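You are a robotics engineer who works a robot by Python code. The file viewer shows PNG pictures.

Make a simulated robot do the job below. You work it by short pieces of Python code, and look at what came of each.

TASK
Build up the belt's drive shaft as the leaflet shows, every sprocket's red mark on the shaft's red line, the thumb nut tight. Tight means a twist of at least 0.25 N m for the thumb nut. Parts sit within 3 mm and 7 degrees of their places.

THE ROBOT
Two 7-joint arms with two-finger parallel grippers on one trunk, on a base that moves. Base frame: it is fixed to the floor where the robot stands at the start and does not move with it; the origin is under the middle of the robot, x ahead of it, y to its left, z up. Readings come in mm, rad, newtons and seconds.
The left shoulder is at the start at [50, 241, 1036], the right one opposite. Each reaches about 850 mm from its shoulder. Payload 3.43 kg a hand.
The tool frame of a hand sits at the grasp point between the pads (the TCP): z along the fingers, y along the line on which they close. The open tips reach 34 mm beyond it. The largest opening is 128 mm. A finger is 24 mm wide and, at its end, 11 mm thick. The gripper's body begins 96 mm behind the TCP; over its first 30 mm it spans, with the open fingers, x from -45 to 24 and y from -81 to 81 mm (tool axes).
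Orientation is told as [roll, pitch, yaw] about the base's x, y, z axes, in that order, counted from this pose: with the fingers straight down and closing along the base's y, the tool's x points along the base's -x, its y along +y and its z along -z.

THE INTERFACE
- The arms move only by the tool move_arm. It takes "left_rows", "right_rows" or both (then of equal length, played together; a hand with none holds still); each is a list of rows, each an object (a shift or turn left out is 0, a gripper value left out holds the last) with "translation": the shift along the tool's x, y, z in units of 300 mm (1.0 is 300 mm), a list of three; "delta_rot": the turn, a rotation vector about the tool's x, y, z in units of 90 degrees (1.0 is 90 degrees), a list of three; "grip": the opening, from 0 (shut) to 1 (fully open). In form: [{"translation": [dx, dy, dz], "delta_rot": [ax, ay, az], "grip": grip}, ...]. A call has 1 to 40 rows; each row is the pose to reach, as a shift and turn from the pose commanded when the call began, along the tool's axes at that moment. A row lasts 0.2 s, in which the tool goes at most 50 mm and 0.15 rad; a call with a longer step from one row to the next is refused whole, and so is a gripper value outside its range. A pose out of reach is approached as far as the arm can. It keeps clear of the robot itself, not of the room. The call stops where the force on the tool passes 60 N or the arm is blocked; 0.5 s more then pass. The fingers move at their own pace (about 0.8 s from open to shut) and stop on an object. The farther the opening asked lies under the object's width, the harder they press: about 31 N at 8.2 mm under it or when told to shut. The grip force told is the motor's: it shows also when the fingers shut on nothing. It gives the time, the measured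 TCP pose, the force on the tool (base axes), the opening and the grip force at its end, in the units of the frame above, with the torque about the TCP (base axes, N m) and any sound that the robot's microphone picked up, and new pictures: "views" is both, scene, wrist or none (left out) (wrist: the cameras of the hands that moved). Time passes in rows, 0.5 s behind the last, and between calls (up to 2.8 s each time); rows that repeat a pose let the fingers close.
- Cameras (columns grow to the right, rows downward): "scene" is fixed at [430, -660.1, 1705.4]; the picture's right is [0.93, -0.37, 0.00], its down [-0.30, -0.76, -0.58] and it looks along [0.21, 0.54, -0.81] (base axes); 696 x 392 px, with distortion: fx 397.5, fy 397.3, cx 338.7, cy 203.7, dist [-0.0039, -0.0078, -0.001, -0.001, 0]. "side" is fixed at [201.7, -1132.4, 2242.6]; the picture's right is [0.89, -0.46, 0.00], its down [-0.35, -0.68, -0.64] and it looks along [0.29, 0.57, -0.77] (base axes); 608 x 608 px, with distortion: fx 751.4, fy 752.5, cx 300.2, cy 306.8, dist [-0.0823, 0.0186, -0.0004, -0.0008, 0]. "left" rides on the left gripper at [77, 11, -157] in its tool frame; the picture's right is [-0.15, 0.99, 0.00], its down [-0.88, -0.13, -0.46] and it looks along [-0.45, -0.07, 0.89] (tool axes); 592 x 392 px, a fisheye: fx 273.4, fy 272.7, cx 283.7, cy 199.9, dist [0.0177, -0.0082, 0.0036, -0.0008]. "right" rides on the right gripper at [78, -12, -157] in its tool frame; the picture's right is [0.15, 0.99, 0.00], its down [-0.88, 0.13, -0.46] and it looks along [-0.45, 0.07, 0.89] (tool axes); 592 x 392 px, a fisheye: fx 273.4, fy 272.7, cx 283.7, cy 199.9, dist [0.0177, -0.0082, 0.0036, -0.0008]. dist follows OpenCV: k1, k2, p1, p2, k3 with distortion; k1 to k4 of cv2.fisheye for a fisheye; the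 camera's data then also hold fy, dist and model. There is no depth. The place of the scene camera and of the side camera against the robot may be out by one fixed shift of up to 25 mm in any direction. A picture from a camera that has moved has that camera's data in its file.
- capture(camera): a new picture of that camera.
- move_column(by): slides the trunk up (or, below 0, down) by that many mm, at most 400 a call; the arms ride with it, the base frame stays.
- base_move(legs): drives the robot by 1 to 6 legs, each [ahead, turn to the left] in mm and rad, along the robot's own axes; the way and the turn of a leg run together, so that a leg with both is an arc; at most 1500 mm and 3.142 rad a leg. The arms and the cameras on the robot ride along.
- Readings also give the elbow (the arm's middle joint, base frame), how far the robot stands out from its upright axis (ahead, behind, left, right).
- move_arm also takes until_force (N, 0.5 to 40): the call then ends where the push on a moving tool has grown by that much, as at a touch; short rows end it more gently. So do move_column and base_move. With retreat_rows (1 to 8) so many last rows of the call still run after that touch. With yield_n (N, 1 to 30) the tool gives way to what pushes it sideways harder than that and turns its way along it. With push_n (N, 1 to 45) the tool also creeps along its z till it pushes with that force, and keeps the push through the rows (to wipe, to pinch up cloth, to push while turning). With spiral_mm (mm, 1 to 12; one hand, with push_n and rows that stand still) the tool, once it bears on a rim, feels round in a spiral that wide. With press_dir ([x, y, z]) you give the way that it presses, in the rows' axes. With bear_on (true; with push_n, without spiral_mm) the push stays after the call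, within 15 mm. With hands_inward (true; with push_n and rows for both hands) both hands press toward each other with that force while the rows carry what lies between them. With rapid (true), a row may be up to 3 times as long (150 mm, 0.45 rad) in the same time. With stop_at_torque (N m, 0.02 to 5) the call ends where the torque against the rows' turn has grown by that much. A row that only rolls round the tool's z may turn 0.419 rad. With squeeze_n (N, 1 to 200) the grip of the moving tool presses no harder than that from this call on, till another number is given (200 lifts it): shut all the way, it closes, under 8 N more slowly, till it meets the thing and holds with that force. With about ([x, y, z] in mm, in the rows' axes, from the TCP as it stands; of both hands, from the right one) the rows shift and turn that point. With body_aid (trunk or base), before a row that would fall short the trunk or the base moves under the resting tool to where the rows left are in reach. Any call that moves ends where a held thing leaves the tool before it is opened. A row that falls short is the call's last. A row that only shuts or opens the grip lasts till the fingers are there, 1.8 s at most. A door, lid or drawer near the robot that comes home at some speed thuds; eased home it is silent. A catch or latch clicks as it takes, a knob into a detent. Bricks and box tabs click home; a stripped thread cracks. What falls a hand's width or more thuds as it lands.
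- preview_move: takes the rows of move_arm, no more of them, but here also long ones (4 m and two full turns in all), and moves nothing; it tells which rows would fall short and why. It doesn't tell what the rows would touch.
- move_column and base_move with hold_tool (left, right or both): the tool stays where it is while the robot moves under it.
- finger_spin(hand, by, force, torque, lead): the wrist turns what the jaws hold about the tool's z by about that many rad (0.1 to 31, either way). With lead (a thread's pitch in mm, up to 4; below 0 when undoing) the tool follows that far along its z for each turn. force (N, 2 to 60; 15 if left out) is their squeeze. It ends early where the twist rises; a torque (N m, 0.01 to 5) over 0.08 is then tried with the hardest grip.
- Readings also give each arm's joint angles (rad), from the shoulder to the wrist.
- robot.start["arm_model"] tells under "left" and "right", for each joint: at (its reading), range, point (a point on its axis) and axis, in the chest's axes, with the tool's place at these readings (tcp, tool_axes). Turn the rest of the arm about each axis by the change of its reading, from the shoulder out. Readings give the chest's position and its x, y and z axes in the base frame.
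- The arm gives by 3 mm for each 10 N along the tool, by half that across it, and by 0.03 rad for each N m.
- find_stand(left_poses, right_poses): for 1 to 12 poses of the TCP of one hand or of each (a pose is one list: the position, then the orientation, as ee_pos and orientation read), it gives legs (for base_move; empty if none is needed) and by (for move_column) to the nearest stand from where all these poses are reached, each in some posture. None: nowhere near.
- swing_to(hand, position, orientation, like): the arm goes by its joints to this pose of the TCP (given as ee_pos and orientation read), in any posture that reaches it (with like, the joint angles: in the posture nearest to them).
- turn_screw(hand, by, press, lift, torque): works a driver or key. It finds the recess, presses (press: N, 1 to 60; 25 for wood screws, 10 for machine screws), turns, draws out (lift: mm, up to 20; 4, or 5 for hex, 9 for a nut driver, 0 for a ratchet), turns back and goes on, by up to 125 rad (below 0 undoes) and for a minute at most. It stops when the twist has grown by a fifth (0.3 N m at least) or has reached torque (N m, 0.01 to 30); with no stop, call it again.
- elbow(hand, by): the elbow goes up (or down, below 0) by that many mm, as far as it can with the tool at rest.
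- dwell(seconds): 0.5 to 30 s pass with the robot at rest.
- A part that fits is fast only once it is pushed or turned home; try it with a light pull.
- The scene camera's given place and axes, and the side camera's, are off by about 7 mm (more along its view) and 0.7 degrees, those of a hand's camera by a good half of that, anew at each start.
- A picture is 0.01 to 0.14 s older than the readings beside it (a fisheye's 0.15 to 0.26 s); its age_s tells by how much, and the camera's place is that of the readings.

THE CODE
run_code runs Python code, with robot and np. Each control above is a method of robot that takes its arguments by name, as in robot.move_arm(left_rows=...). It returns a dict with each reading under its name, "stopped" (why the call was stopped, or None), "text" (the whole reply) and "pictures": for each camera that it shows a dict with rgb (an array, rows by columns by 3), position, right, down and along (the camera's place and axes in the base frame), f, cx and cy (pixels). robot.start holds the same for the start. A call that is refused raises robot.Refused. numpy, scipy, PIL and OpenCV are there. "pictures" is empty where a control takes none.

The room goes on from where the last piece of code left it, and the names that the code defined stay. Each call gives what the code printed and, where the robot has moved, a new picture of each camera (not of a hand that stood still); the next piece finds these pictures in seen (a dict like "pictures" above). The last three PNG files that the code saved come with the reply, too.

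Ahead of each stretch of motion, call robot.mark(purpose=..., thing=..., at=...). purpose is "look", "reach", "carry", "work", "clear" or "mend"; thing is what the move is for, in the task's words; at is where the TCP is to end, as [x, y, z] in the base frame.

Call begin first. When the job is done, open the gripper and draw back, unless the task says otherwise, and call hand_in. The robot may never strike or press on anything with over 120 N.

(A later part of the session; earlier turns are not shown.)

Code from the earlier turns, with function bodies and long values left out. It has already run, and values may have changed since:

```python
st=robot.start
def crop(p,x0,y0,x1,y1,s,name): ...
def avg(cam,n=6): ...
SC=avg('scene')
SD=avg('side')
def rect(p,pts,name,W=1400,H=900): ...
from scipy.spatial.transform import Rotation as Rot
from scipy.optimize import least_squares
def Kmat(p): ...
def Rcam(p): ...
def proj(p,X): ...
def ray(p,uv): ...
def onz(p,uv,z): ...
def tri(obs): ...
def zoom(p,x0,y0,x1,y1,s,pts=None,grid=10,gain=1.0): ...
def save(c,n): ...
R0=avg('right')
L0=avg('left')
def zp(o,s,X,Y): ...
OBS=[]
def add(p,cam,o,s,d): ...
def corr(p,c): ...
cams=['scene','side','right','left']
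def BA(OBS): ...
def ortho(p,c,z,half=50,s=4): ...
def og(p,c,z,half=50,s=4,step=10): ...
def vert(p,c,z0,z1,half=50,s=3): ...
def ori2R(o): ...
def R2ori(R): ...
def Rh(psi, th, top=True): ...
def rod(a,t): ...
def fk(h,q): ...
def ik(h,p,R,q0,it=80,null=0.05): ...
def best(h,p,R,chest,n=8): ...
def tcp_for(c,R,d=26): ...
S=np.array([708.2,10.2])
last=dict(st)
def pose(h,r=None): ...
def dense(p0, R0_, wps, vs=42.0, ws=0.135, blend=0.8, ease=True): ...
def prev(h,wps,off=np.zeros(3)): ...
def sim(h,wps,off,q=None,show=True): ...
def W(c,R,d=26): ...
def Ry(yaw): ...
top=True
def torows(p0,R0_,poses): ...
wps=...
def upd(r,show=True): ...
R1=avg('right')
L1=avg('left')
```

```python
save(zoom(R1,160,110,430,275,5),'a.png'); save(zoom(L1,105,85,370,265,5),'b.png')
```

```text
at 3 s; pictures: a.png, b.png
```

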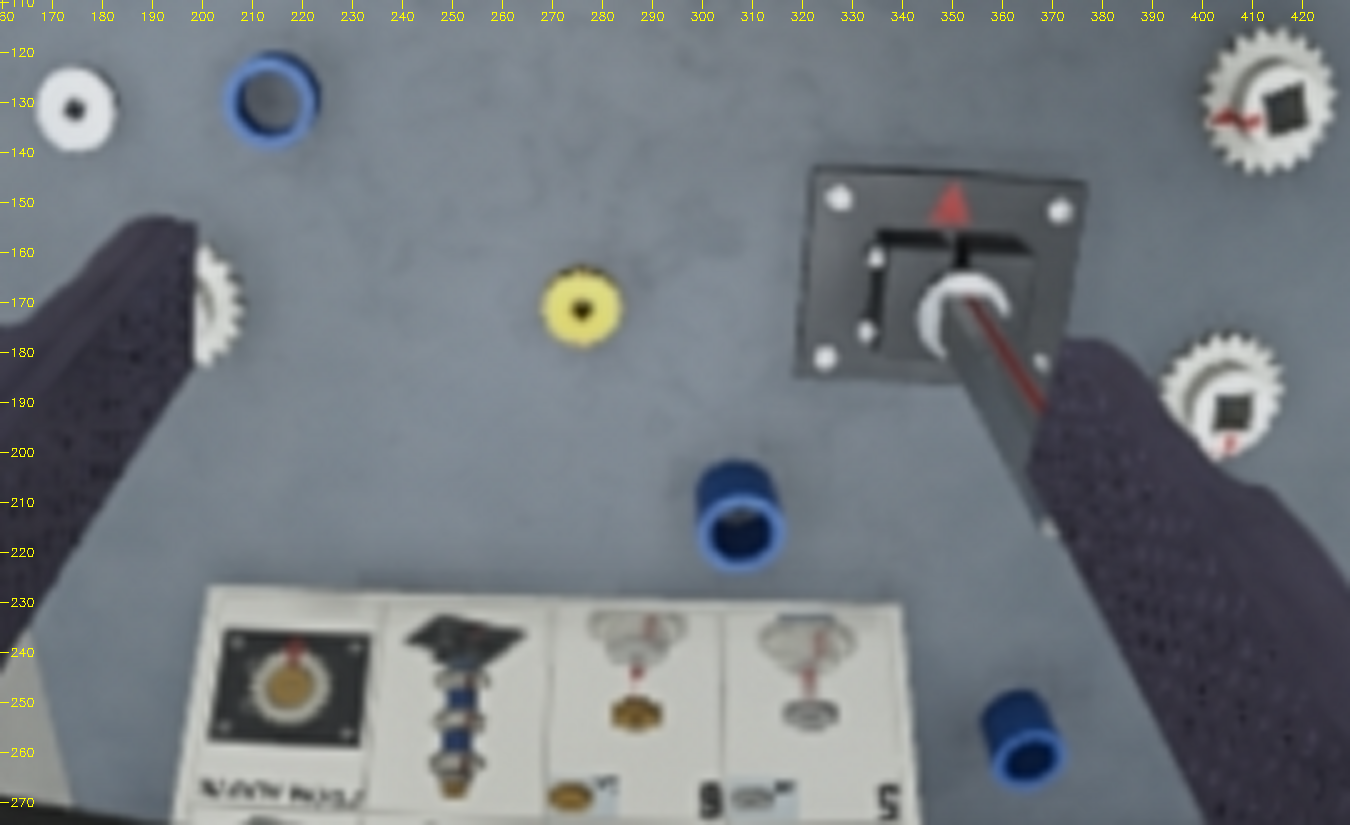

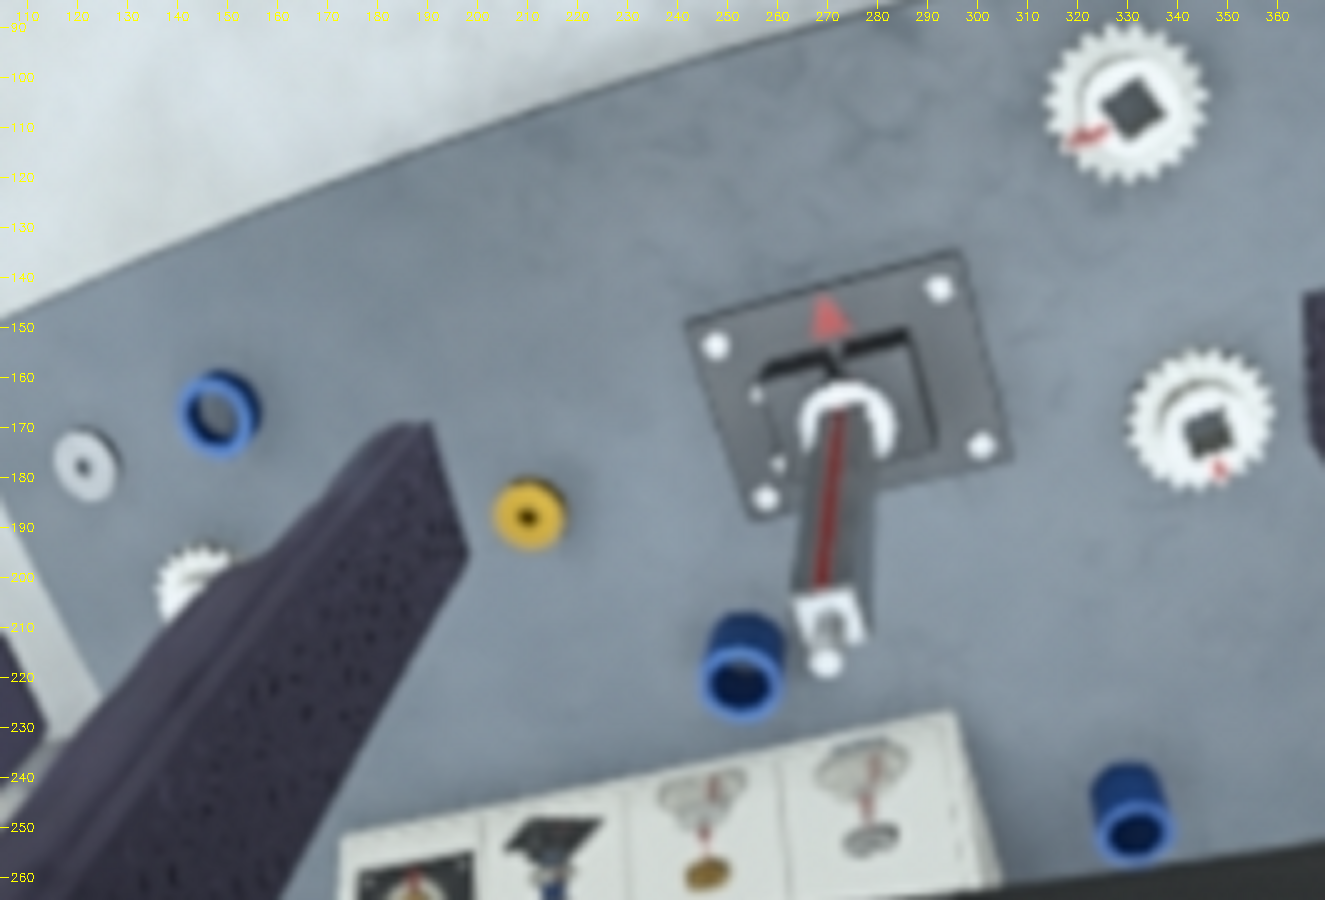

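```python
add(R1,'right',(160,110),5,dict(FL=(1060,210),FR=(839,197),BR=(825,357),nut=(582,309),sh=(270,103),w=(75,109),A=(1286,109),B=(1233,412),l1=(741,533),l2=(1027,758)))
add(L1,'left',(105,85),5,dict(FL=(939,288),FR=(715,345),BR=(766,497),nut=(528,517),sh=(216,418),w=(84,466),A=(1132,108),B=(1208,433),l1=(741,685),l2=(1134,833),tip=(826,663)))
def BA(OBS,extra=None,show=True):
    names=sorted({o[2] for o in OBS}); pics=[]
    for p,c,k,uv in OBS:
        for e in pics:
            if e[0] is p: e[2].append(names.index(k)); e[3].append(uv); break
        else: pics.append([p,c,[names.index(k)],[uv]])
    X0=[tri([(p,uv) for p,c,k,uv in OBS if k==n])[0] for n in names]; nX=3*len(names)
    def f(x):
        C={c:x[6*i:6*i+6] for i,c in enumerate(cams)}; XA=x[24:24+nX].reshape(-1,3); X=dict(zip(names,XA)); N=x[24+nX:].reshape(-1,6)
        r=[((proj(corr(p,C[c]+N[i]),XA[ks])-np.array(uv))/0.25).ravel() for i,(p,c,ks,uv) in enumerate(pics)]
        r+=[N[:,:3].ravel()/.5,N[:,3:].ravel()/.0015]
        for c in cams:
            s=(12,.008) if c in('scene','side') else (2.5,.004)
            r+= [C[c][:3]/s[0],C[c][3:]/s[1]]
        r.append(np.array([X['FL'][2]-X['FR'][2],X['FL'][2]-X['BR'][2],X['A'][2]-X['B'][2],X['A'][2]-X['C'][2],X['l1'][2]-X['l2'][2]])/0.3)
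        r.append((X['tip'][:2]-(X['FL'][:2]+X['BR'][:2])/2)/0.5)
        if extra: r.append(extra(C,X))
        return np.concatenate(r)
    s=least_squares(f,np.r_[np.zeros(24),np.ravel(X0),np.zeros(6*len(pics))],x_scale='jac')
    cov=np.linalg.inv(s.jac.T@s.jac); sd=np.sqrt(np.diag(cov))
    C={c:s.x[6*i:6*i+6] for i,c in enumerate(cams)}; X=dict(zip(names,s.x[24:24+nX].reshape(-1,3)))
    print('cost',s.cost,len(s.fun)-len(s.x))
    for i,c in enumerate(cams): print(c,C[c][:3].round(1),np.degrees(C[c][3:]).round(2),sd[6*i:6*i+3].round(1))
    if show:
      for i,n in enumerate(names): print(n,X[n].round(1),sd[24+3*i:27+3*i].round(1))
    return C,X
CC,XX=BA(OBS)
TH=42
Ra=Rh(45,TH)
rw=[(tcp_for((*(XX['sh'][:2]+[-15,-15]),850),Ra),Ra,75)]
lw=[((590,330,1020),Ry(114),80)]
print(prev('right',rw)['text'],prev('left',lw)['text'])
sim('right',[((600,-290,1150),Ry(-60))]+rw,np.zeros(3)); sim('left',lw,np.zeros(3))
print(len(dense(*pose('right'),rw)),len(dense(*pose('left'),lw)))
```

```text
cost 20.280784793777638 81
scene [  3.3   8.3 -12.6] [-0.49  0.18 -0.09] [3.5 4.1 3.1]
side [  8.5   5.1 -16. ] [-0.2  -0.29 -0.37] [4.9 5.4 5.7]
right [-1.4 -2.3 -0.6] [ 0.07 -0.    0.21] [2.  2.  1.9]
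left [3.3 1.5 0.9] [-0.14  0.17  0.12] [2.1 2.  1.9]
A [581.6 173.9 782.3] [2.4 2.4 3.2]
B [758.9 198.8 782.2] [2.7 2.6 3.2]
BR [769.1 -43.8 766.2] [2.6 2.3 3.2]
C [ 788.3 -406.5  782.4] [2.7 2.6 3.2]
FL [664.9  67.  766.3] [2.4 2.3 3.2]
FR [678.4 -54.3 766.3] [2.4 2.2 3.2]
l1 [867.6 -74.9 797.4] [2.8 2.4 3.3]
l2 [1008.1  140.4  797.4] [3.3 2.8 3.3]
nut [ 759.  -179.3  769.3] [2.6 2.3 3.3]
sh [ 667.2 -353.3  768.7] [2.5 2.4 3.2]
tip [ 717.3   11.4 1044.9] [2.4 2.2 2.6]
w [ 682.7 -464.9  759.2] [2.6 2.7 3.3]
every row is in reach every row is in reach
[ 600. -290. 1150.] 0 [ 2.48  1.03 -1.83  1.88 -0.96  1.93 -1.19] [ 415. -497. 1271.]
[ 640. -381.  869.] 0 [ 1.51  1.82 -1.84  2.06 -1.16  0.7  -0.85] [ 246. -546. 1134.]
[ 590.  330. 1020.] 0 [ 2.16  1.32 -1.79  2.16 -1.25  1.79 -0.3 ] [ 384.  537. 1185.]
21 18
at 3 s; pictures: scene, side
```

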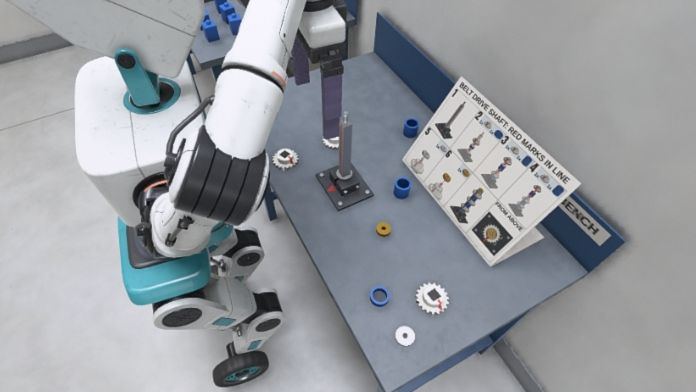

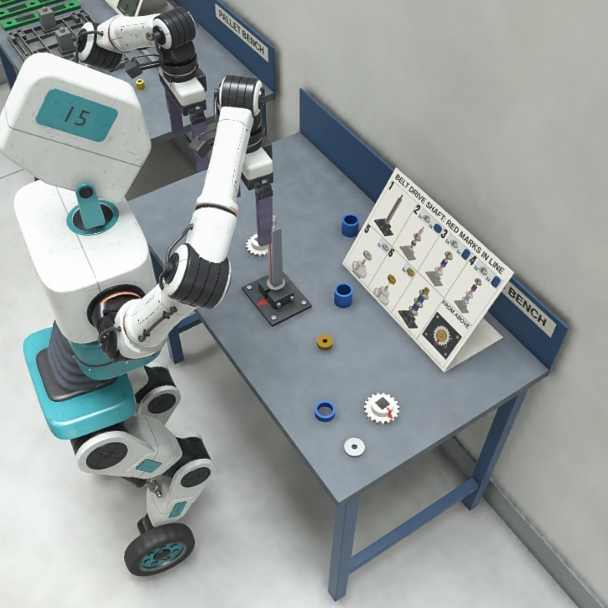

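```python
def brief(r,hs):
    print('t',r.get('time'),'stopped:',r['stopped'])
    for h in hs:
        print(h,'pos',r[h+'_ee_pos'],'ori',np.degrees(r[h+'_orientation']).round(2),'F',r[h+'_force'],'T',r[h+'_wrist_torque'],'w',r[h+'_grip_width'],'ff',r[h+'_finger_force'],'\n  q',r[h+'_joint angles'],'elbow',r[h+'_elbow'])
    print('chest',r['chest position'],{k:v for k,v in r.items() if k not in st})
def mv(right=None,left=None,hold=0,dk={},**kw):
    ps={}
    for h,w in (('right',right),('left',left)):
        if w is not None: ps[h]=dense(*pose(h),w,**dk)
    n=max(len(v) for v in ps.values())+hold
    rows={h+'_rows':torows(*pose(h),v+[v[-1]]*(n-len(v))) for h,v in ps.items()}
    r=upd(robot.move_arm(**rows,**kw),False); brief(r,list(ps)); return r
robot.mark(purpose='reach',thing='short spacer',at=rw[0][0].round().tolist())
r=mv(right=rw,left=lw)
print(rw[0][0],np.degrees(R2ori(Ra)))
R2=avg('right'); L2=avg('left')
```

```text
t 8.0 stopped: None
right pos [635.5, -382.1, 870.6] ori [   0.23   41.77 -135.05] F [-0.3, -0.5, 0.0] T [-0.02, -0.02, 0.01] w 75.0 ff 0.0 
  q [1.969, 1.888, -2.182, 2.065, -1.3, 0.838, -0.773] elbow [236.3, -539.6, 1092.7]
left pos [589.5, 329.8, 1019.8] ori [  0.    -0.11 113.62] F [-0.1, -0.3, -0.2] T [-0.03, 0.01, 0.03] w 79.9 ff 0.0 
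  q [2.513, 1.279, -2.183, 2.157, -1.203, 1.693, -0.337] elbow [372.8, 531.5, 1211.6]
chest [252.0, 0.0, 1135.9] {"left joints allow a turn about the tool's z of": [2.618, -3.316], "right joints allow a turn about the tool's z of": [3.84, -2.269]}
[ 639.89451695 -380.62689855  869.32176546] [  -0.   42. -135.]
at 8 s; pictures: scene, right, left, side
```

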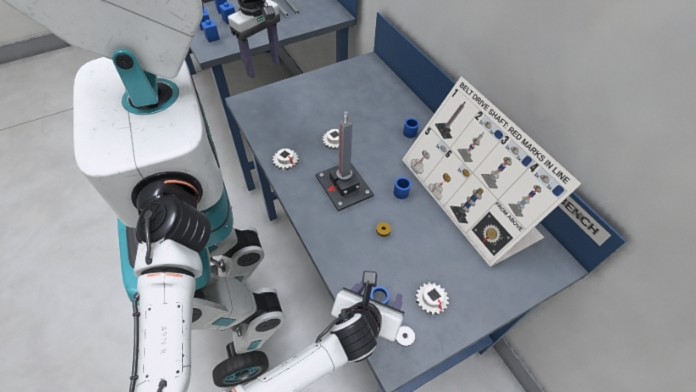

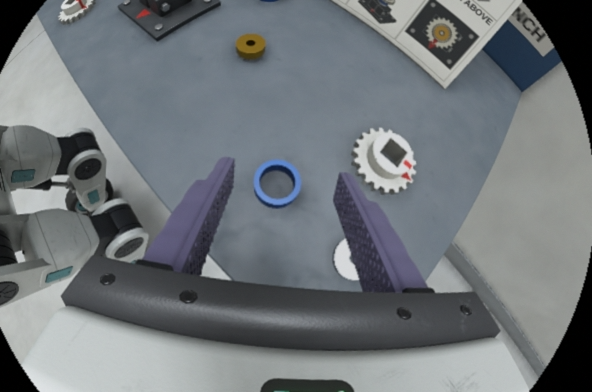

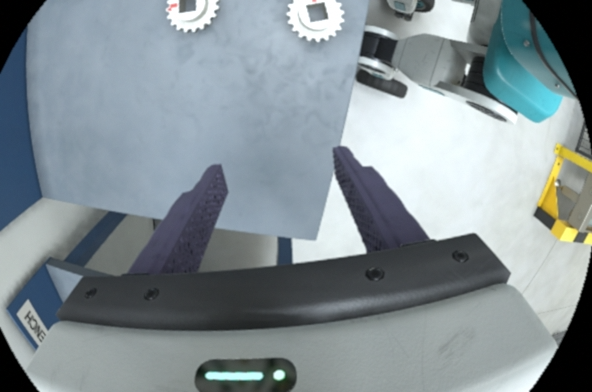

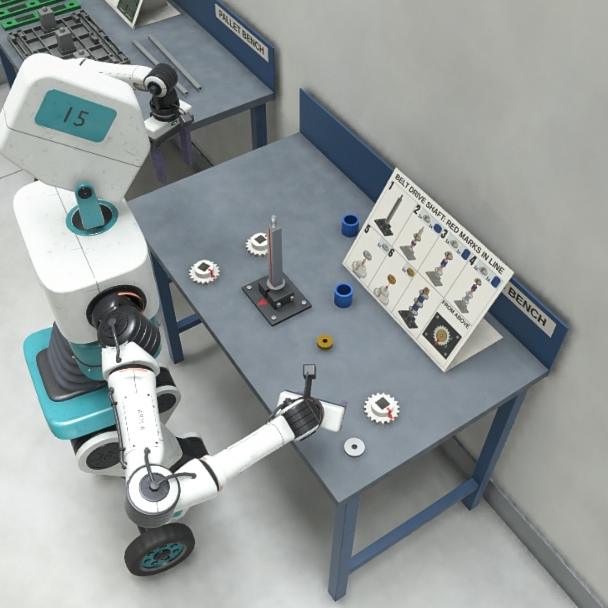

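```python
save(zoom(R2,200,110,430,290,5),'a.png'); save(zoom(R2,50,0,290,70,5),'b.png'); save(zoom(L2,155,0,355,50,6),'c.png')
for nm,p,h,rr in (('R0',R0,'right',st),('R2',R2,'right',last),('R2s',seen['right'],'right',last),('L0',L0,'left',st),('L2',L2,'left',last)):
    x,R=pose(h,rr); print(nm,R.T@(p['position']-x),(Rcam(p)@R).round(4).ravel())
```

```text
R0 [  76.51096175  -11.07828903 -154.78899911] [ 0.1458  0.9893 -0.0002 -0.8809  0.1298 -0.4552 -0.4503  0.0666  0.8904]
R2 [  76.97822463  -10.09395552 -154.39483474] [ 0.1457  0.9893 -0.0003 -0.881   0.1297 -0.4551 -0.4502  0.0666  0.8905]
R2s [  76.97822463  -10.09395552 -154.39483474] [ 0.1457  0.9893 -0.0003 -0.881   0.1297 -0.4551 -0.4502  0.0666  0.8905]
L0 [  77.87684422   11.34115379 -157.32299694] [-0.1469  0.9892 -0.0022 -0.8803 -0.1317 -0.4557 -0.451  -0.065   0.8901]
L2 [  77.13337307   12.58115013 -156.65457995] [-0.1435  0.9897 -0.0005 -0.8807 -0.1279 -0.4561 -0.4514 -0.065   0.8899]
at 8 s; pictures: a.png, b.png, c.png
```

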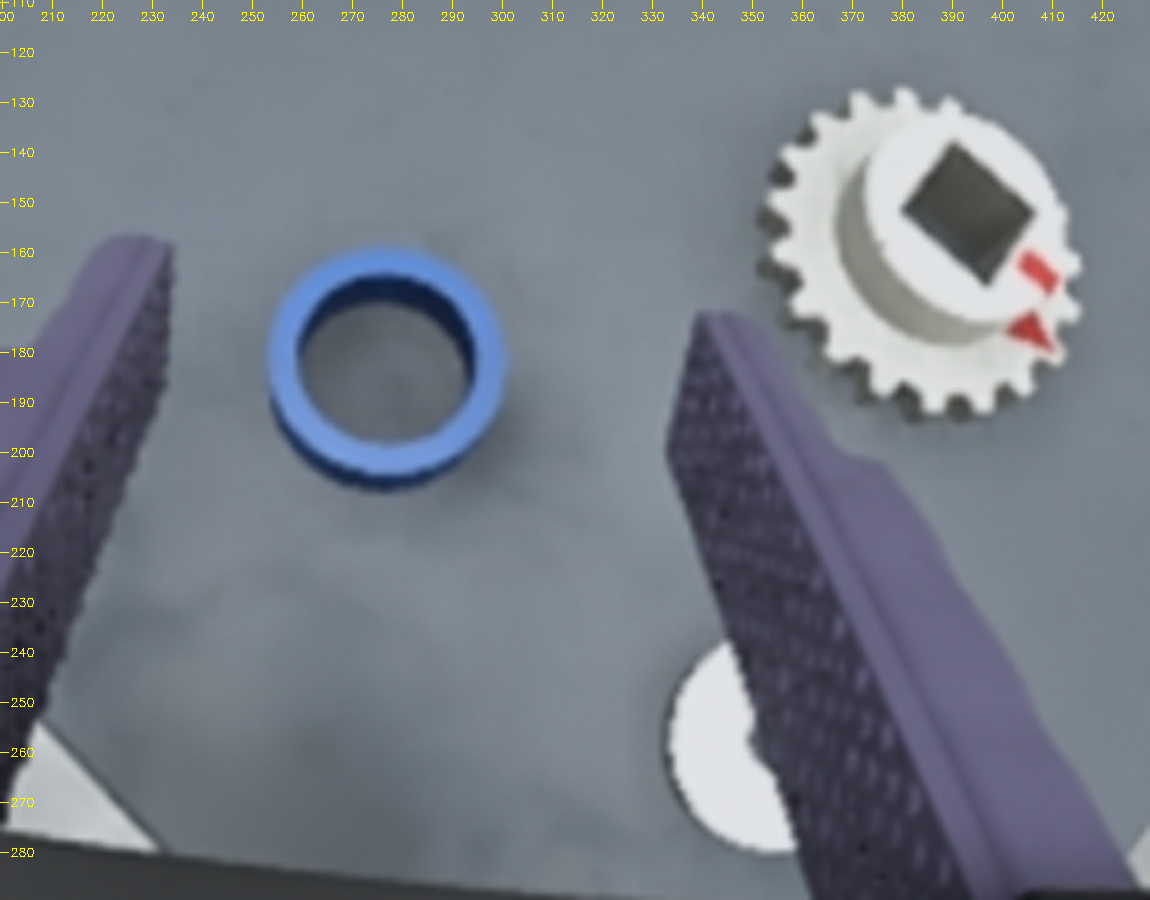

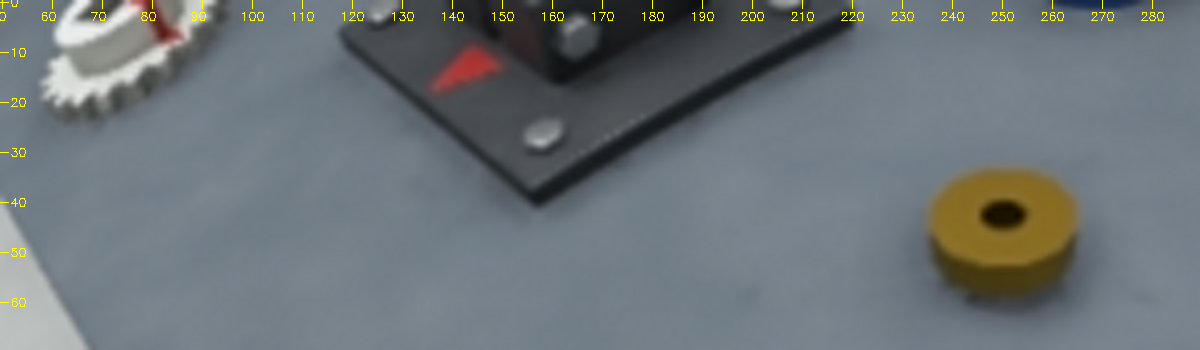

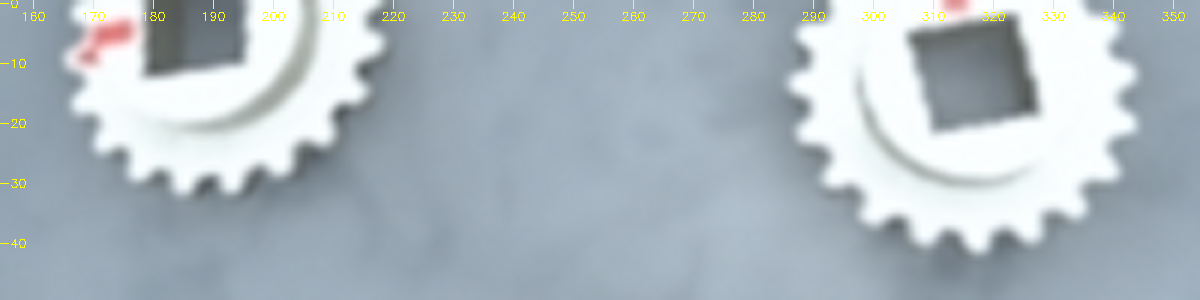

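```python
add(R2,'right',(200,110),5,dict(sh=(387,360),C=(968,212)))
add(R2,'right',(50,0),5,dict(FR=(543,130),nut=(1003,214)))
add(L2,'left',(155,0),6,dict(A=(973,73)))
CC,XX=BA(OBS)
print('without pre-drive'); CC2,XX2=BA([o for o in OBS if o[0] is not R0 and o[0] is not L0])
def orth(M): u,s,vt=np.linalg.svd(M); return u@vt
MR={'right':orth(np.array([0.1457,0.9893,-0.0003,-0.881,0.1297,-0.4551,-0.4502,0.0666,0.8905]).reshape(3,3)),
    'left':orth(np.array([-0.1455,0.9894,-0.001,-0.8805,-0.1298,-0.456,-0.451,-0.0655,0.890]).reshape(3,3))}
MP={'right':np.array([78,-12,-157.]),'left':np.array([77,11,-157.])}
def tcpcam(p,h):
    R=Rcam(p).T@MR[h]; return p['position']-R@MP[h],R
for p,h in ((R0,'right'),(R1,'right'),(R2,'right'),(L0,'left'),(L1,'left'),(L2,'left')):
    x,R=tcpcam(p,h); print(h,x.round(1),np.degrees(R2ori(R)).round(2))
for h in('right','left'):
    print(fk(h,last[h+'_joint angles'])[0]@np.array(last['chest axes'])+last['chest position'])
x,R=tcpcam(R2,'right')
for t,uv in (((12,-37.5,34),(173,243)),((-12,-37.5,34),(168,380)),((12,37.5,34),(698,313)),((-12,37.5,34),(666,452))):
    print(t,proj(R2,x+R@np.array(t)),proj(corr(R2,CC['right']),x+R@np.array(t)),zp((200,110),5,*uv))
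```

```text
cost 41.143707693160586 91
scene [ 1.4  5.7 -5.7] [-0.41  0.28  0.03] [2.9 3.6 2.4]
side [4.  3.3 0.8] [-0.12 -0.18 -0.25] [4.3 5.  3.9]
right [-0.2 -2.5  0.1] [-0.23 -0.05  0.25] [1.2 1.  1.7]
left [1.6 4.4 2.5] [-0.31  0.11  0.27] [1.1 1.4 1.6]
A [583.1 169.3 791.8] [0.7 0.7 1.8]
B [758.1 193.7 791.8] [0.9 0.9 1.8]
BR [767.6 -45.7 776. ] [0.9 0.8 1.8]
C [ 785.1 -403.5  791.8] [1.3 0.9 1.8]
FL [665.   63.8 776. ] [0.8 0.8 1.8]
FR [678.3 -55.7 776.1] [0.8 0.7 1.8]
l1 [864.6 -76.6 806.7] [1.2 1.  2. ]
l2 [1003.9  135.4  806.8] [1.4 1.4 2. ]
nut [ 757.3 -179.4  778.8] [1.  0.8 1.8]
sh [ 665.9 -351.1  777.7] [1.1 0.7 1.9]
tip [ 716.6    8.9 1050.4] [0.8 0.8 1.8]
w [ 681.1 -460.9  768.5] [1.3 0.9 2.1]
without pre-drive
cost 18.444958454875195 71
scene [ 0.9  4.2 -2.1] [-0.42  0.33 -0.05] [2.9 3.7 2.6]
side [2.6 1.6 8.5] [-0.12 -0.13 -0.33] [4.4 5.1 4.3]
right [ 0.4 -4.5 -0.6] [-0.23 -0.11  0.1 ] [1.3 1.2 1.8]
left [1.4 3.5 2.4] [-0.24  0.14  0.24] [1.2 1.5 1.6]
A [583.6 167.8 794. ] [0.8 0.8 1.9]
B [758.  192.2 794. ] [1. 1. 2.]
BR [767.2 -46.2 779.4] [1.  0.9 1.9]
C [ 785.5 -401.6  793.9] [1.4 1.  2. ]
FL [665.1  62.4 779.4] [0.8 0.9 1.9]
FR [678.4 -56.3 779.5] [0.9 0.8 1.9]
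l1 [863.8 -76.9 810. ] [1.2 1.  2.1]
l2 [1002.3  134.3  810. ] [1.5 1.5 2.1]
nut [ 757.  -179.1  781.9] [1.1 0.9 2. ]
sh [ 666.3 -350.1  781.3] [1.2 0.8 2.2]
tip [ 716.3    8.3 1051.9] [0.9 0.9 1.8]
w [ 681.4 -459.4  772.6] [1.4 1.  2.3]
right [ 324.8 -184.1 1194.8] [-0.06 -0.01  0.06]
right [ 581.  -183.3 1294.1] [ 0.03  0.19 -0.03]
right [ 637.5 -382.8  868. ] [   0.23   41.77 -135.05]
left [ 299.5   55.4 1199.4] [-0.04  0.    0.03]
left [ 554.3   55.2 1297.7] [-0.27  0.23 -0.02]
left [ 588.   329.1 1019.5] [ -0.03  -0.12 113.73]
[ 636.37928903 -381.36763377  870.96868704]
[ 588.7344501   329.74522857 1020.47414204]
(12, -37.5, 34) [[236.37216137 156.50840926]] [[236.65068894 158.9918374 ]] [234.2 158.2]
(-12, -37.5, 34) [[234.00943177 185.78120057]] [[234.44938886 188.18246834]] [233.2 185.6]
(12, 37.5, 34) [[335.79662028 170.33460507]] [[336.29709833 172.35225749]] [339.2 172.2]
(-12, 37.5, 34) [[329.05984662 198.3641718 ]] [[329.61780789 200.2943318 ]] [332.8 200. ]
at 8 s; pictures: none, as the robot has not moved
```

```python
from scipy.ndimage import map_coordinates
OBS=[o for o in OBS if o[0] is not R0 and o[0] is not L0]
CC,XX=CC2,XX2
def samp(im,uv):
    return np.stack([map_coordinates(im[...,c].astype(np.float32),[uv[...,1],uv[...,0]],order=3,mode='nearest') for c in range(3)],-1)
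def edges(p,X,N,rng_=2.0,chan=None,sign=0):
    # X model points, N 3D outward normals; gives the found pixels, 2D normals, strength
    uv=proj(p,X); T=np.cross(N,[0,0,1.]); t=proj(p,X+T*.1)-uv; t/=np.linalg.norm(t,axis=1,keepdims=True)
    n=np.c_[t[:,1],-t[:,0]]; n*=np.sign(((proj(p,X+N*.1)-uv)*n).sum(1))[:,None]
    return edges2(p,uv,n,rng_,chan,sign)
def edges2(p,uv,n,rng_=2.0,chan=None,sign=0):
    s=np.arange(-rng_,rng_+.01,.05)
    v=samp(p['rgb'],uv[:,None]+s[None,:,None]*n[:,None]); g=np.gradient(v,.05,axis=1)
    g=np.linalg.norm(g,axis=2) if not sign else sign*(g@np.array(chan if chan is not None else [1/3]*3))
    k=g.argmax(1); w=g.max(1)*((k>0)&(k<len(s)-1))
    return uv+s[k][:,None]*n,n,w
def fitcirc(p,c,r,a0=0,a1=360,rng_=2.5,fixr=False,chan=None,sign=0,mask=None,thr=4):
    a=np.radians(np.arange(a0,a1,5.)) if np.isscalar(a0) else np.radians(a0); N=np.c_[np.cos(a),np.sin(a),0*a]; c=np.array(c,float)
    for it in range(3):
        uv,n,w=edges(p,c+r*N,N,rng_ if it==0 else 1.5,chan,sign); ok=w>thr
        Q=onz(p,uv[ok],c[2])[:,:2]
        s=least_squares(lambda x:np.linalg.norm(Q-x[:2],axis=1)-(r if fixr else x[2]),[*c[:2],r],loss='soft_l1',f_scale=.15)
        c[:2]=s.x[:2]; r=r if fixr else s.x[2]
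    return c,r,np.median(abs(s.fun)),uv[ok]
def fitsq(p,c,a,yaw,rng_=2.5,sides=(0,1,2,3),sign=1,fixa=False,thr=4):
    c=np.array(c,float); t=np.linspace(-.75,.75,13)
    for it in range(3):
        X=[];N=[];K=[]
        for k in sides:
            an=np.radians(yaw+90*k); n=np.array([np.cos(an),np.sin(an),0]); tt=np.array([-n[1],n[0],0])
            X+=[c+a*n+a*u*tt for u in t]; N+=[n]*len(t); K+=[k]*len(t)
        uv,n,w=edges(p,np.array(X),np.array(N),rng_ if it==0 else 1.5,None,sign); ok=w>thr; K=np.array(K)[ok]
        Q=onz(p,uv[ok],c[2])[:,:2]
        def f(x):
            an=np.radians(x[3]+90*K); return (Q[:,0]-x[0])*np.cos(an)+(Q[:,1]-x[1])*np.sin(an)-(a if fixa else x[2])
        s=least_squares(f,[*c[:2],a,yaw],loss='soft_l1',f_scale=.15); c[:2]=s.x[:2]; a=a if fixa else s.x[2]; yaw=s.x[3]
    return c,a,yaw,np.median(abs(s.fun)),uv[ok]
p=corr(R2,CC['right'])
o=fitcirc(p,XX['sh'],23); i_=fitcirc(p,XX['sh'],17.3); print(o[:3],i_[:3])
q=fitsq(p,XX['C'],12.4,-78); print(q[:4])
x,R=tcpcam(R2,'right'); print('tips',proj(p,x+R@np.array([0,0,34])),'seen 284.85 179')
pts=[o[3],i_[3],q[4]]
for z in (760,764,768):
    b=fitcirc(p,[*o[0][:2],z],i_[1],-10,90,fixr=True); print(z,b[:3])
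pts.append(b[3])
save(zoom(R2,240,120,425,220,7,np.vstack(pts)),'a.png')
```

```text
(array([ 666.27352925, -349.76816236,  781.31039501]), np.float64(23.714608237893817), np.float64(0.10110175109136499)) (array([ 666.19538123, -349.71518232,  781.31039501]), np.float64(17.871928507608274), np.float64(0.11149368631247647))
(array([ 785.64222959, -401.68697785,  793.94540736]), np.float64(12.380118463500418), np.float64(-79.04573078081738), np.float64(0.07300565972251771))
tips [[284.18345421 182.79599534]] seen 284.85 179
760 (array([ 667.78806571, -348.71636895,  760.        ]), np.float64(17.871928507608274), np.float64(0.11142748915689005))
764 (array([ 666.54632927, -349.68628254,  764.        ]), np.float64(17.871928507608274), np.float64(0.11186266292644831))
768 (array([ 665.31318602, -350.64575138,  768.        ]), np.float64(17.871928507608274), np.float64(0.11135996524948766))
at 8 s; pictures: a.png
```

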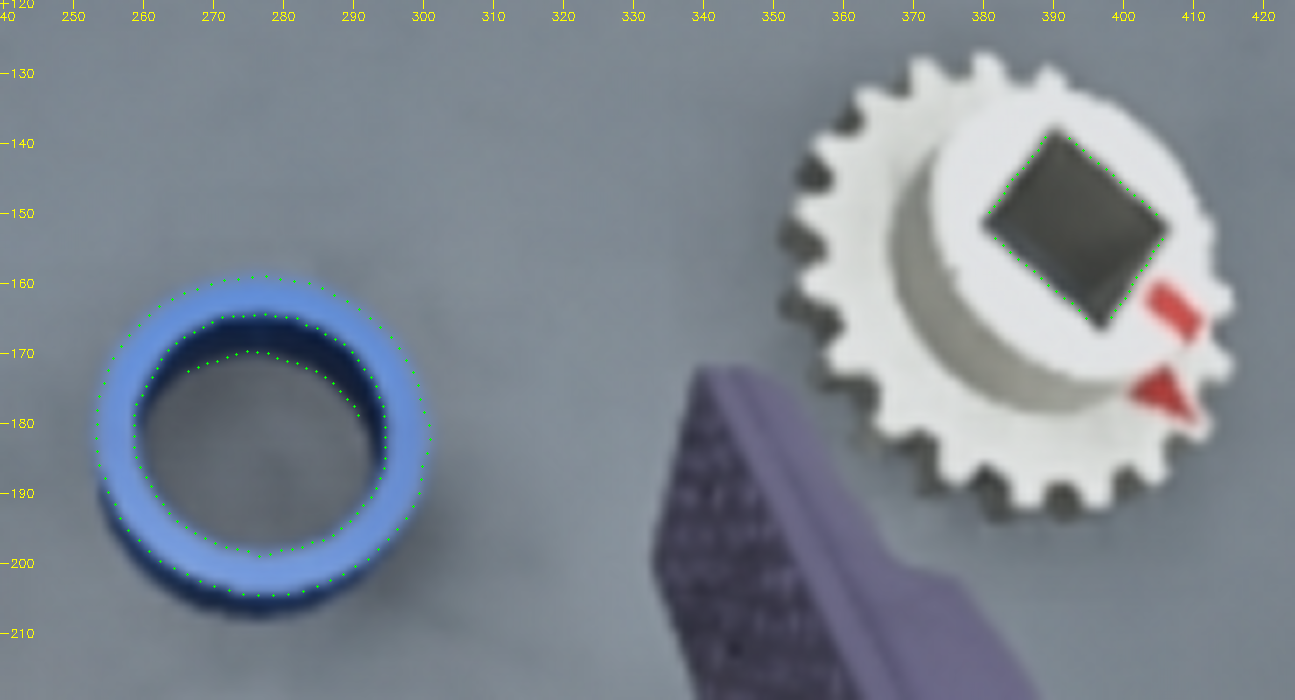

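```python
MP['right']=np.array([77.0,-11.0,-154.7]); MP['left']=np.array([77.6,11.6,-156.6])
TIPS={'right':(R2,np.array([284.85,179.0]))}
def extra(C,X):
    r=[]
    for h,(p,uv) in TIPS.items():
        x,R=tcpcam(p,h); r.append((proj(corr(p,C[h]),x+R@np.array([0,0,34]))[0]-uv)/0.9)
    return np.concatenate(r)
CC,XX=BA(OBS,extra)
p=corr(R2,CC['right'])
o=fitcirc(p,XX['sh'],23.7); i_=fitcirc(p,XX['sh'],18); print(o[:3],i_[:3]); print(fitsq(p,XX['C'],12.4,-78)[:4])
save(zoom(L2,190,130,370,220,7),'a.png')
```

```text
cost 21.979010178611265 73
scene [-0.   4.8 -2.5] [-0.42  0.35  0.05] [2.8 3.7 2.5]
side [1.4 2.3 7.9] [-0.13 -0.11 -0.23] [4.3 5.1 4.1]
right [-0.7 -2.2 -0.4] [-0.06 -0.06  0.18] [0.8 0.8 1.8]
left [1.4 3.5 2.3] [-0.22  0.09  0.32] [1.2 1.5 1.6]
A [583.5 167.7 793.9] [0.7 0.8 1.9]
B [757.9 191.6 793.8] [1.  1.  1.9]
BR [766.6 -46.8 779.3] [0.9 0.9 1.9]
C [ 784.2 -402.3  793.8] [1.2 0.9 1.9]
FL [664.8  62.  779.3] [0.8 0.9 1.9]
FR [677.8 -56.8 779.4] [0.8 0.8 1.9]
l1 [863.2 -77.8 809.7] [1.1 1.  2.1]
l2 [1002.   133.2  809.7] [1.4 1.4 2.1]
nut [ 756.2 -179.7  781.9] [0.9 0.8 1.9]
sh [ 665.1 -350.7  781.1] [1.  0.7 2.1]
tip [ 715.9    7.7 1051.8] [0.8 0.8 1.8]
w [ 680.1 -460.   772.4] [1.2 0.9 2.2]
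(array([ 664.60765913, -350.4434315 ,  781.11487597]), np.float64(23.691535628460393), np.float64(0.1083813747778013)) (array([ 664.5271163 , -350.39197283,  781.11487597]), np.float64(17.854605887960492), np.float64(0.11685497576341497))
(array([ 783.74302136, -402.47453713,  793.80767594]), np.float64(12.376994928562386), np.float64(-79.14137003023536), np.float64(0.0707177862044599))
at 8 s; pictures: a.png
```

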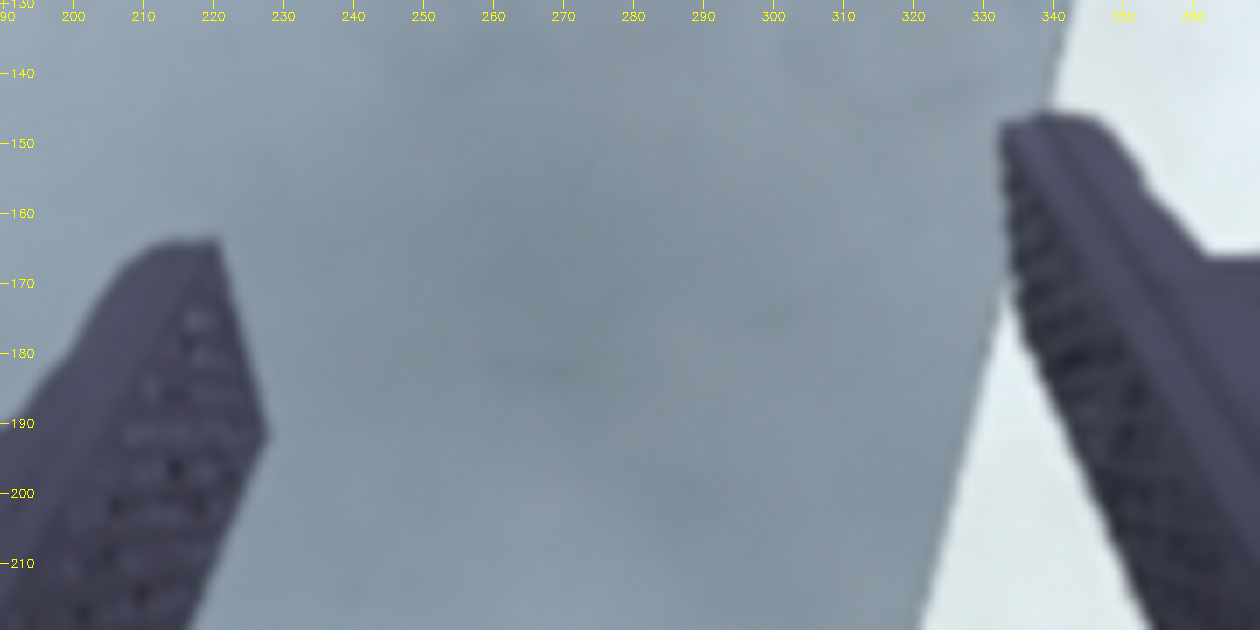

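```python
TIPS['left']=(L2,np.mean([zp((190,130),7,*u) for u in ((218,238),(269,436),(999,124),(1026,322))],0))
def corner_tcp(c,R,top=True): return np.array(c,float)-R@np.array([-12 if top else 12,0,34.])
def mv(right=None,left=None,hold=0,dk={},then=None,**kw):
    ps={}
    for h,w in (('right',right),('left',left)):
        if w is not None: ps[h]=dense(*pose(h),w,**dk)
    n=max(len(v) for v in ps.values())+hold
    ps={h:v+[v[-1]]*(n-len(v)) for h,v in ps.items()}
    if then:
        for h,v in ps.items(): v.append((v[-1][0],v[-1][1],then.get(h,v[-1][2])))
    r=upd(robot.move_arm(**{h+'_rows':torows(*pose(h),v) for h,v in ps.items()},**kw),False); brief(r,list(ps))
    for h,v in ps.items(): print(' aim',h,np.round(v[-1][0],1),np.degrees(R2ori(v[-1][1])).round(2))
    return r
g=corner_tcp((664.8,-350.2,766.5),Ra)
robot.mark(purpose='reach',thing='short spacer',at=g.round().tolist())
r=mv(right=[(g+[0,0,25],Ra,75,30),(g,Ra,75,15)],hold=1,then={'right':0})
R3=avg('right'); print(tcpcam(R3,'right')[0])
save(zoom(R3,210,130,360,260,7),'a.png')
```

```text
t 11.0 stopped: None
right pos [656.9, -359.7, 799.5] ori [   0.06   42.11 -135.16] F [-0.4, 0.5, 0.1] T [0.0, 0.0, -0.02] w 45.5 ff 30.7 
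  q [1.637, 1.648, -2.192, 1.969, -1.169, 0.45, -0.895] elbow [293.8, -549.6, 1124.7]
chest [252.0, 0.0, 1136.2] {'left_mean force': [-0.1, 0.2, 0.08], 'right_mean force': [0.05, -0.05, -0.03], "right joints allow a turn about the tool's z of": [3.84, -2.094]}
 aim right [ 655.  -360.   799.8] [  -0.   42. -135.]
[ 655.18784035 -359.972367    799.56665387]
at 11 s; pictures: scene, right, side, a.png
```

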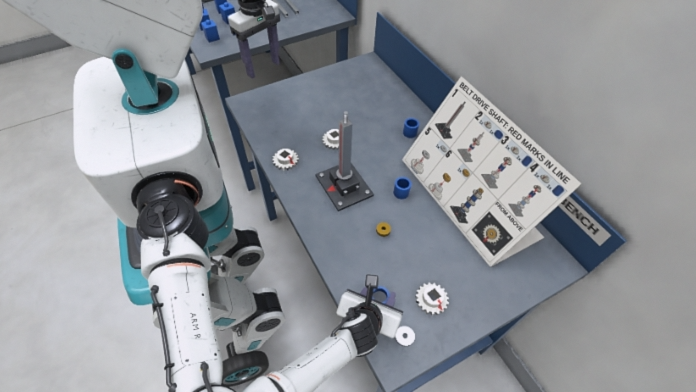

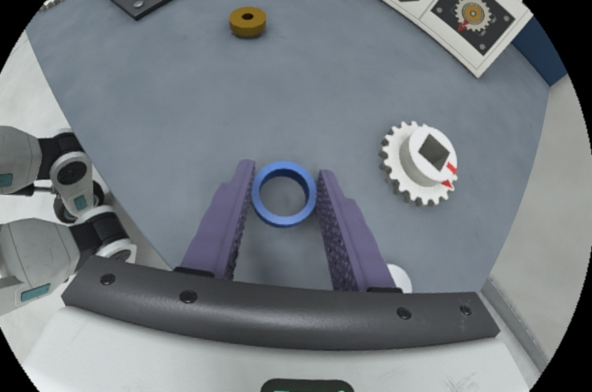

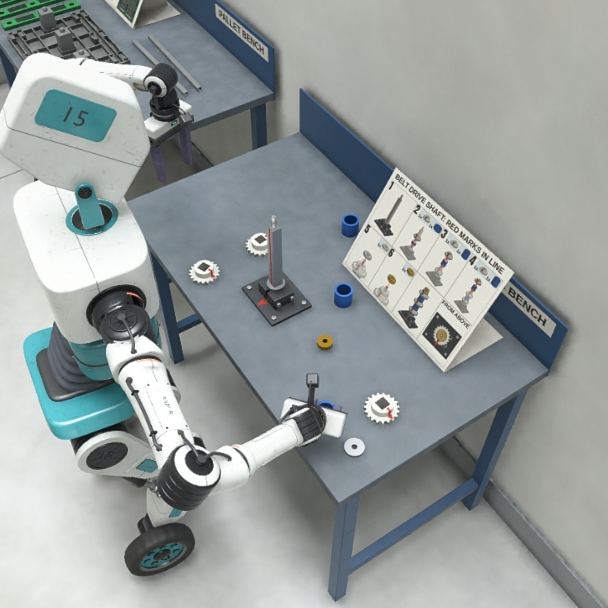

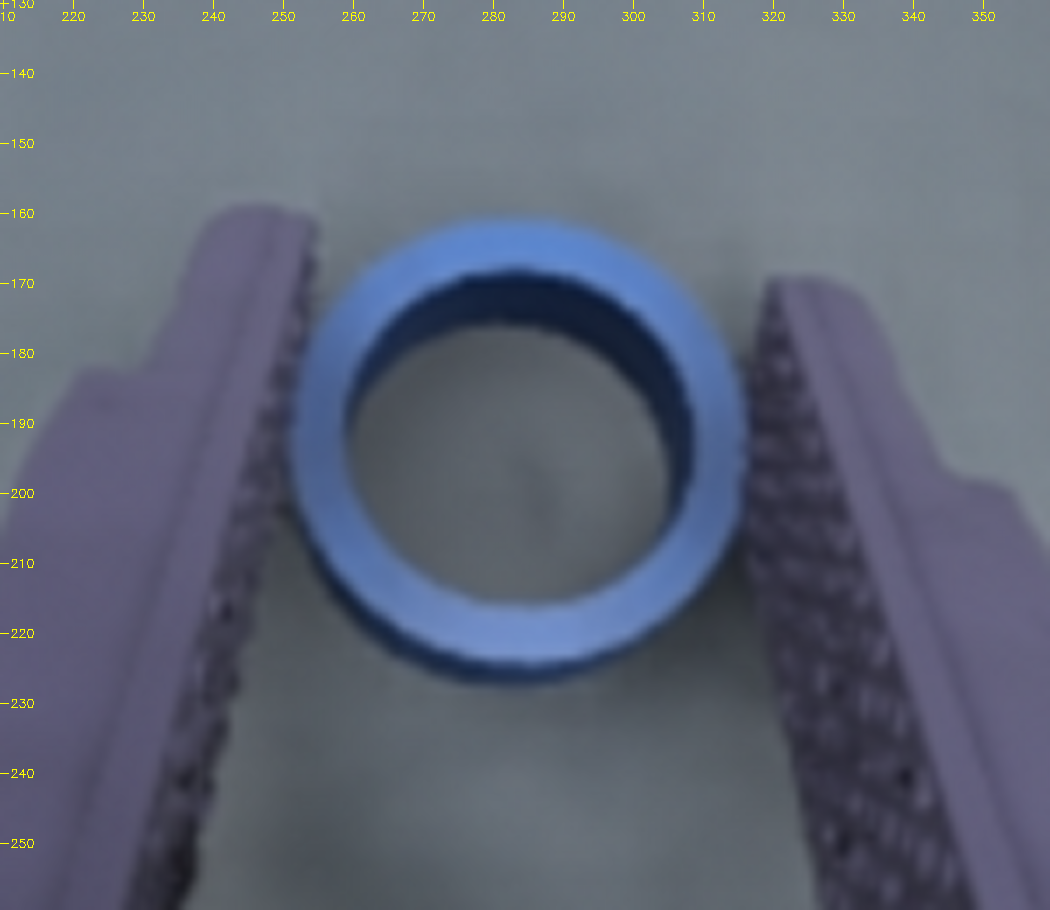

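```python
p=corr(R3,CC['right']); p2=corr(R2,CC['right'])
for z in (777,779,781,783):
    c=onz(p,(283.7,192),z); o=fitcirc(p,c,23.8); i_=fitcirc(p,c,18); c2=onz(p2,(277,181.6),z); o2=fitcirc(p2,c2,23.8); i2=fitcirc(p2,c2,18)
    print(z,i_[0].round(2),round(o[1],2),round(i_[1],2),'|',i2[0].round(2),round(o2[1],2),round(i2[1],2))
q=fitsq(p,XX['C'],12.4,-79); print(q[:4])
OBS.append((R3,'right','C',proj(p,q[0])[0]))
n_=fitcirc(p,XX['nut'],5); print(n_[:3]); OBS.append((R3,'right','nut',proj(p,n_[0])[0]))
x,R=tcpcam(R3,'right'); top_t=R.T@(fitcirc(p,onz(p,(283.7,192),780),18)[0]-x); up_t=R.T@[0,0,1.]; print(top_t,up_t)
S=np.array([715.9,7.7])
tg=np.r_[S,1052+17+12]-Ra@top_t
x0,_=pose('right')
w=[(x0+[0,10,70],Ra,None),(tg+[-15,-90,12],Ra,None),(tg+[0,-10,6],Ra,None,30),(tg,Ra,None,15)]
print(prev('right',w+[(tg-[0,0,245],Ra)])['text'])
robot.mark(purpose='carry',thing='short spacer',at=tg.round().tolist())
r=mv(right=w,hold=1)
R4=avg('right'); print(tcpcam(R4,'right')[0])
save(zoom(R4,210,130,360,290,6),'a.png')
```

```text
777 [ 664.84 -350.9   777.  ] 24.14 18.35 | [ 665.62 -349.53  777.  ] 24.07 18.14
779 [ 664.32 -351.24  779.  ] 23.88 18.15 | [ 665.09 -349.95  779.  ] 23.89 18.0
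781 [ 663.8  -351.58  781.  ] 23.63 17.96 | [ 664.56 -350.36  781.  ] 23.7 17.86
783 [ 663.27 -351.93  783.  ] 23.37 17.77 | [ 664.02 -350.79  783.  ] 23.52 17.72
(array([ 782.65472503, -402.37342746,  793.80767594]), np.float64(12.537235871162018), np.float64(-78.92827858084804), np.float64(0.05684790182404331))
(array([ 753.11896415, -180.31897892,  781.8544455 ]), np.float64(5.910958704667388), np.float64(0.09090725911465647))
[-4.01498642  0.24560355 22.77338422] [ 0.6717923  -0.00118872 -0.74073861]
every row is in reach
t 14.7 stopped: None
right pos [703.9, -1.1, 1101.4] ori [   0.     42.23 -134.87] F [-0.6, -0.8, -0.4] T [-0.03, -0.01, 0.01] w 44.4 ff 30.9 
  q [2.075, 0.63, -1.628, 2.068, -1.592, 1.018, 0.778] elbow [530.1, -406.2, 1258.9]
chest [252.1, 0.0, 1135.4] {"right joints allow a turn about the tool's z of": [2.094, -3.665]}
 aim right [ 707.1   -0.8 1100.6] [  -0.   42. -135.]
[ 704.27856812   -2.58457621 1101.66107954]
at 15 s; pictures: scene, right, side, a.png
```

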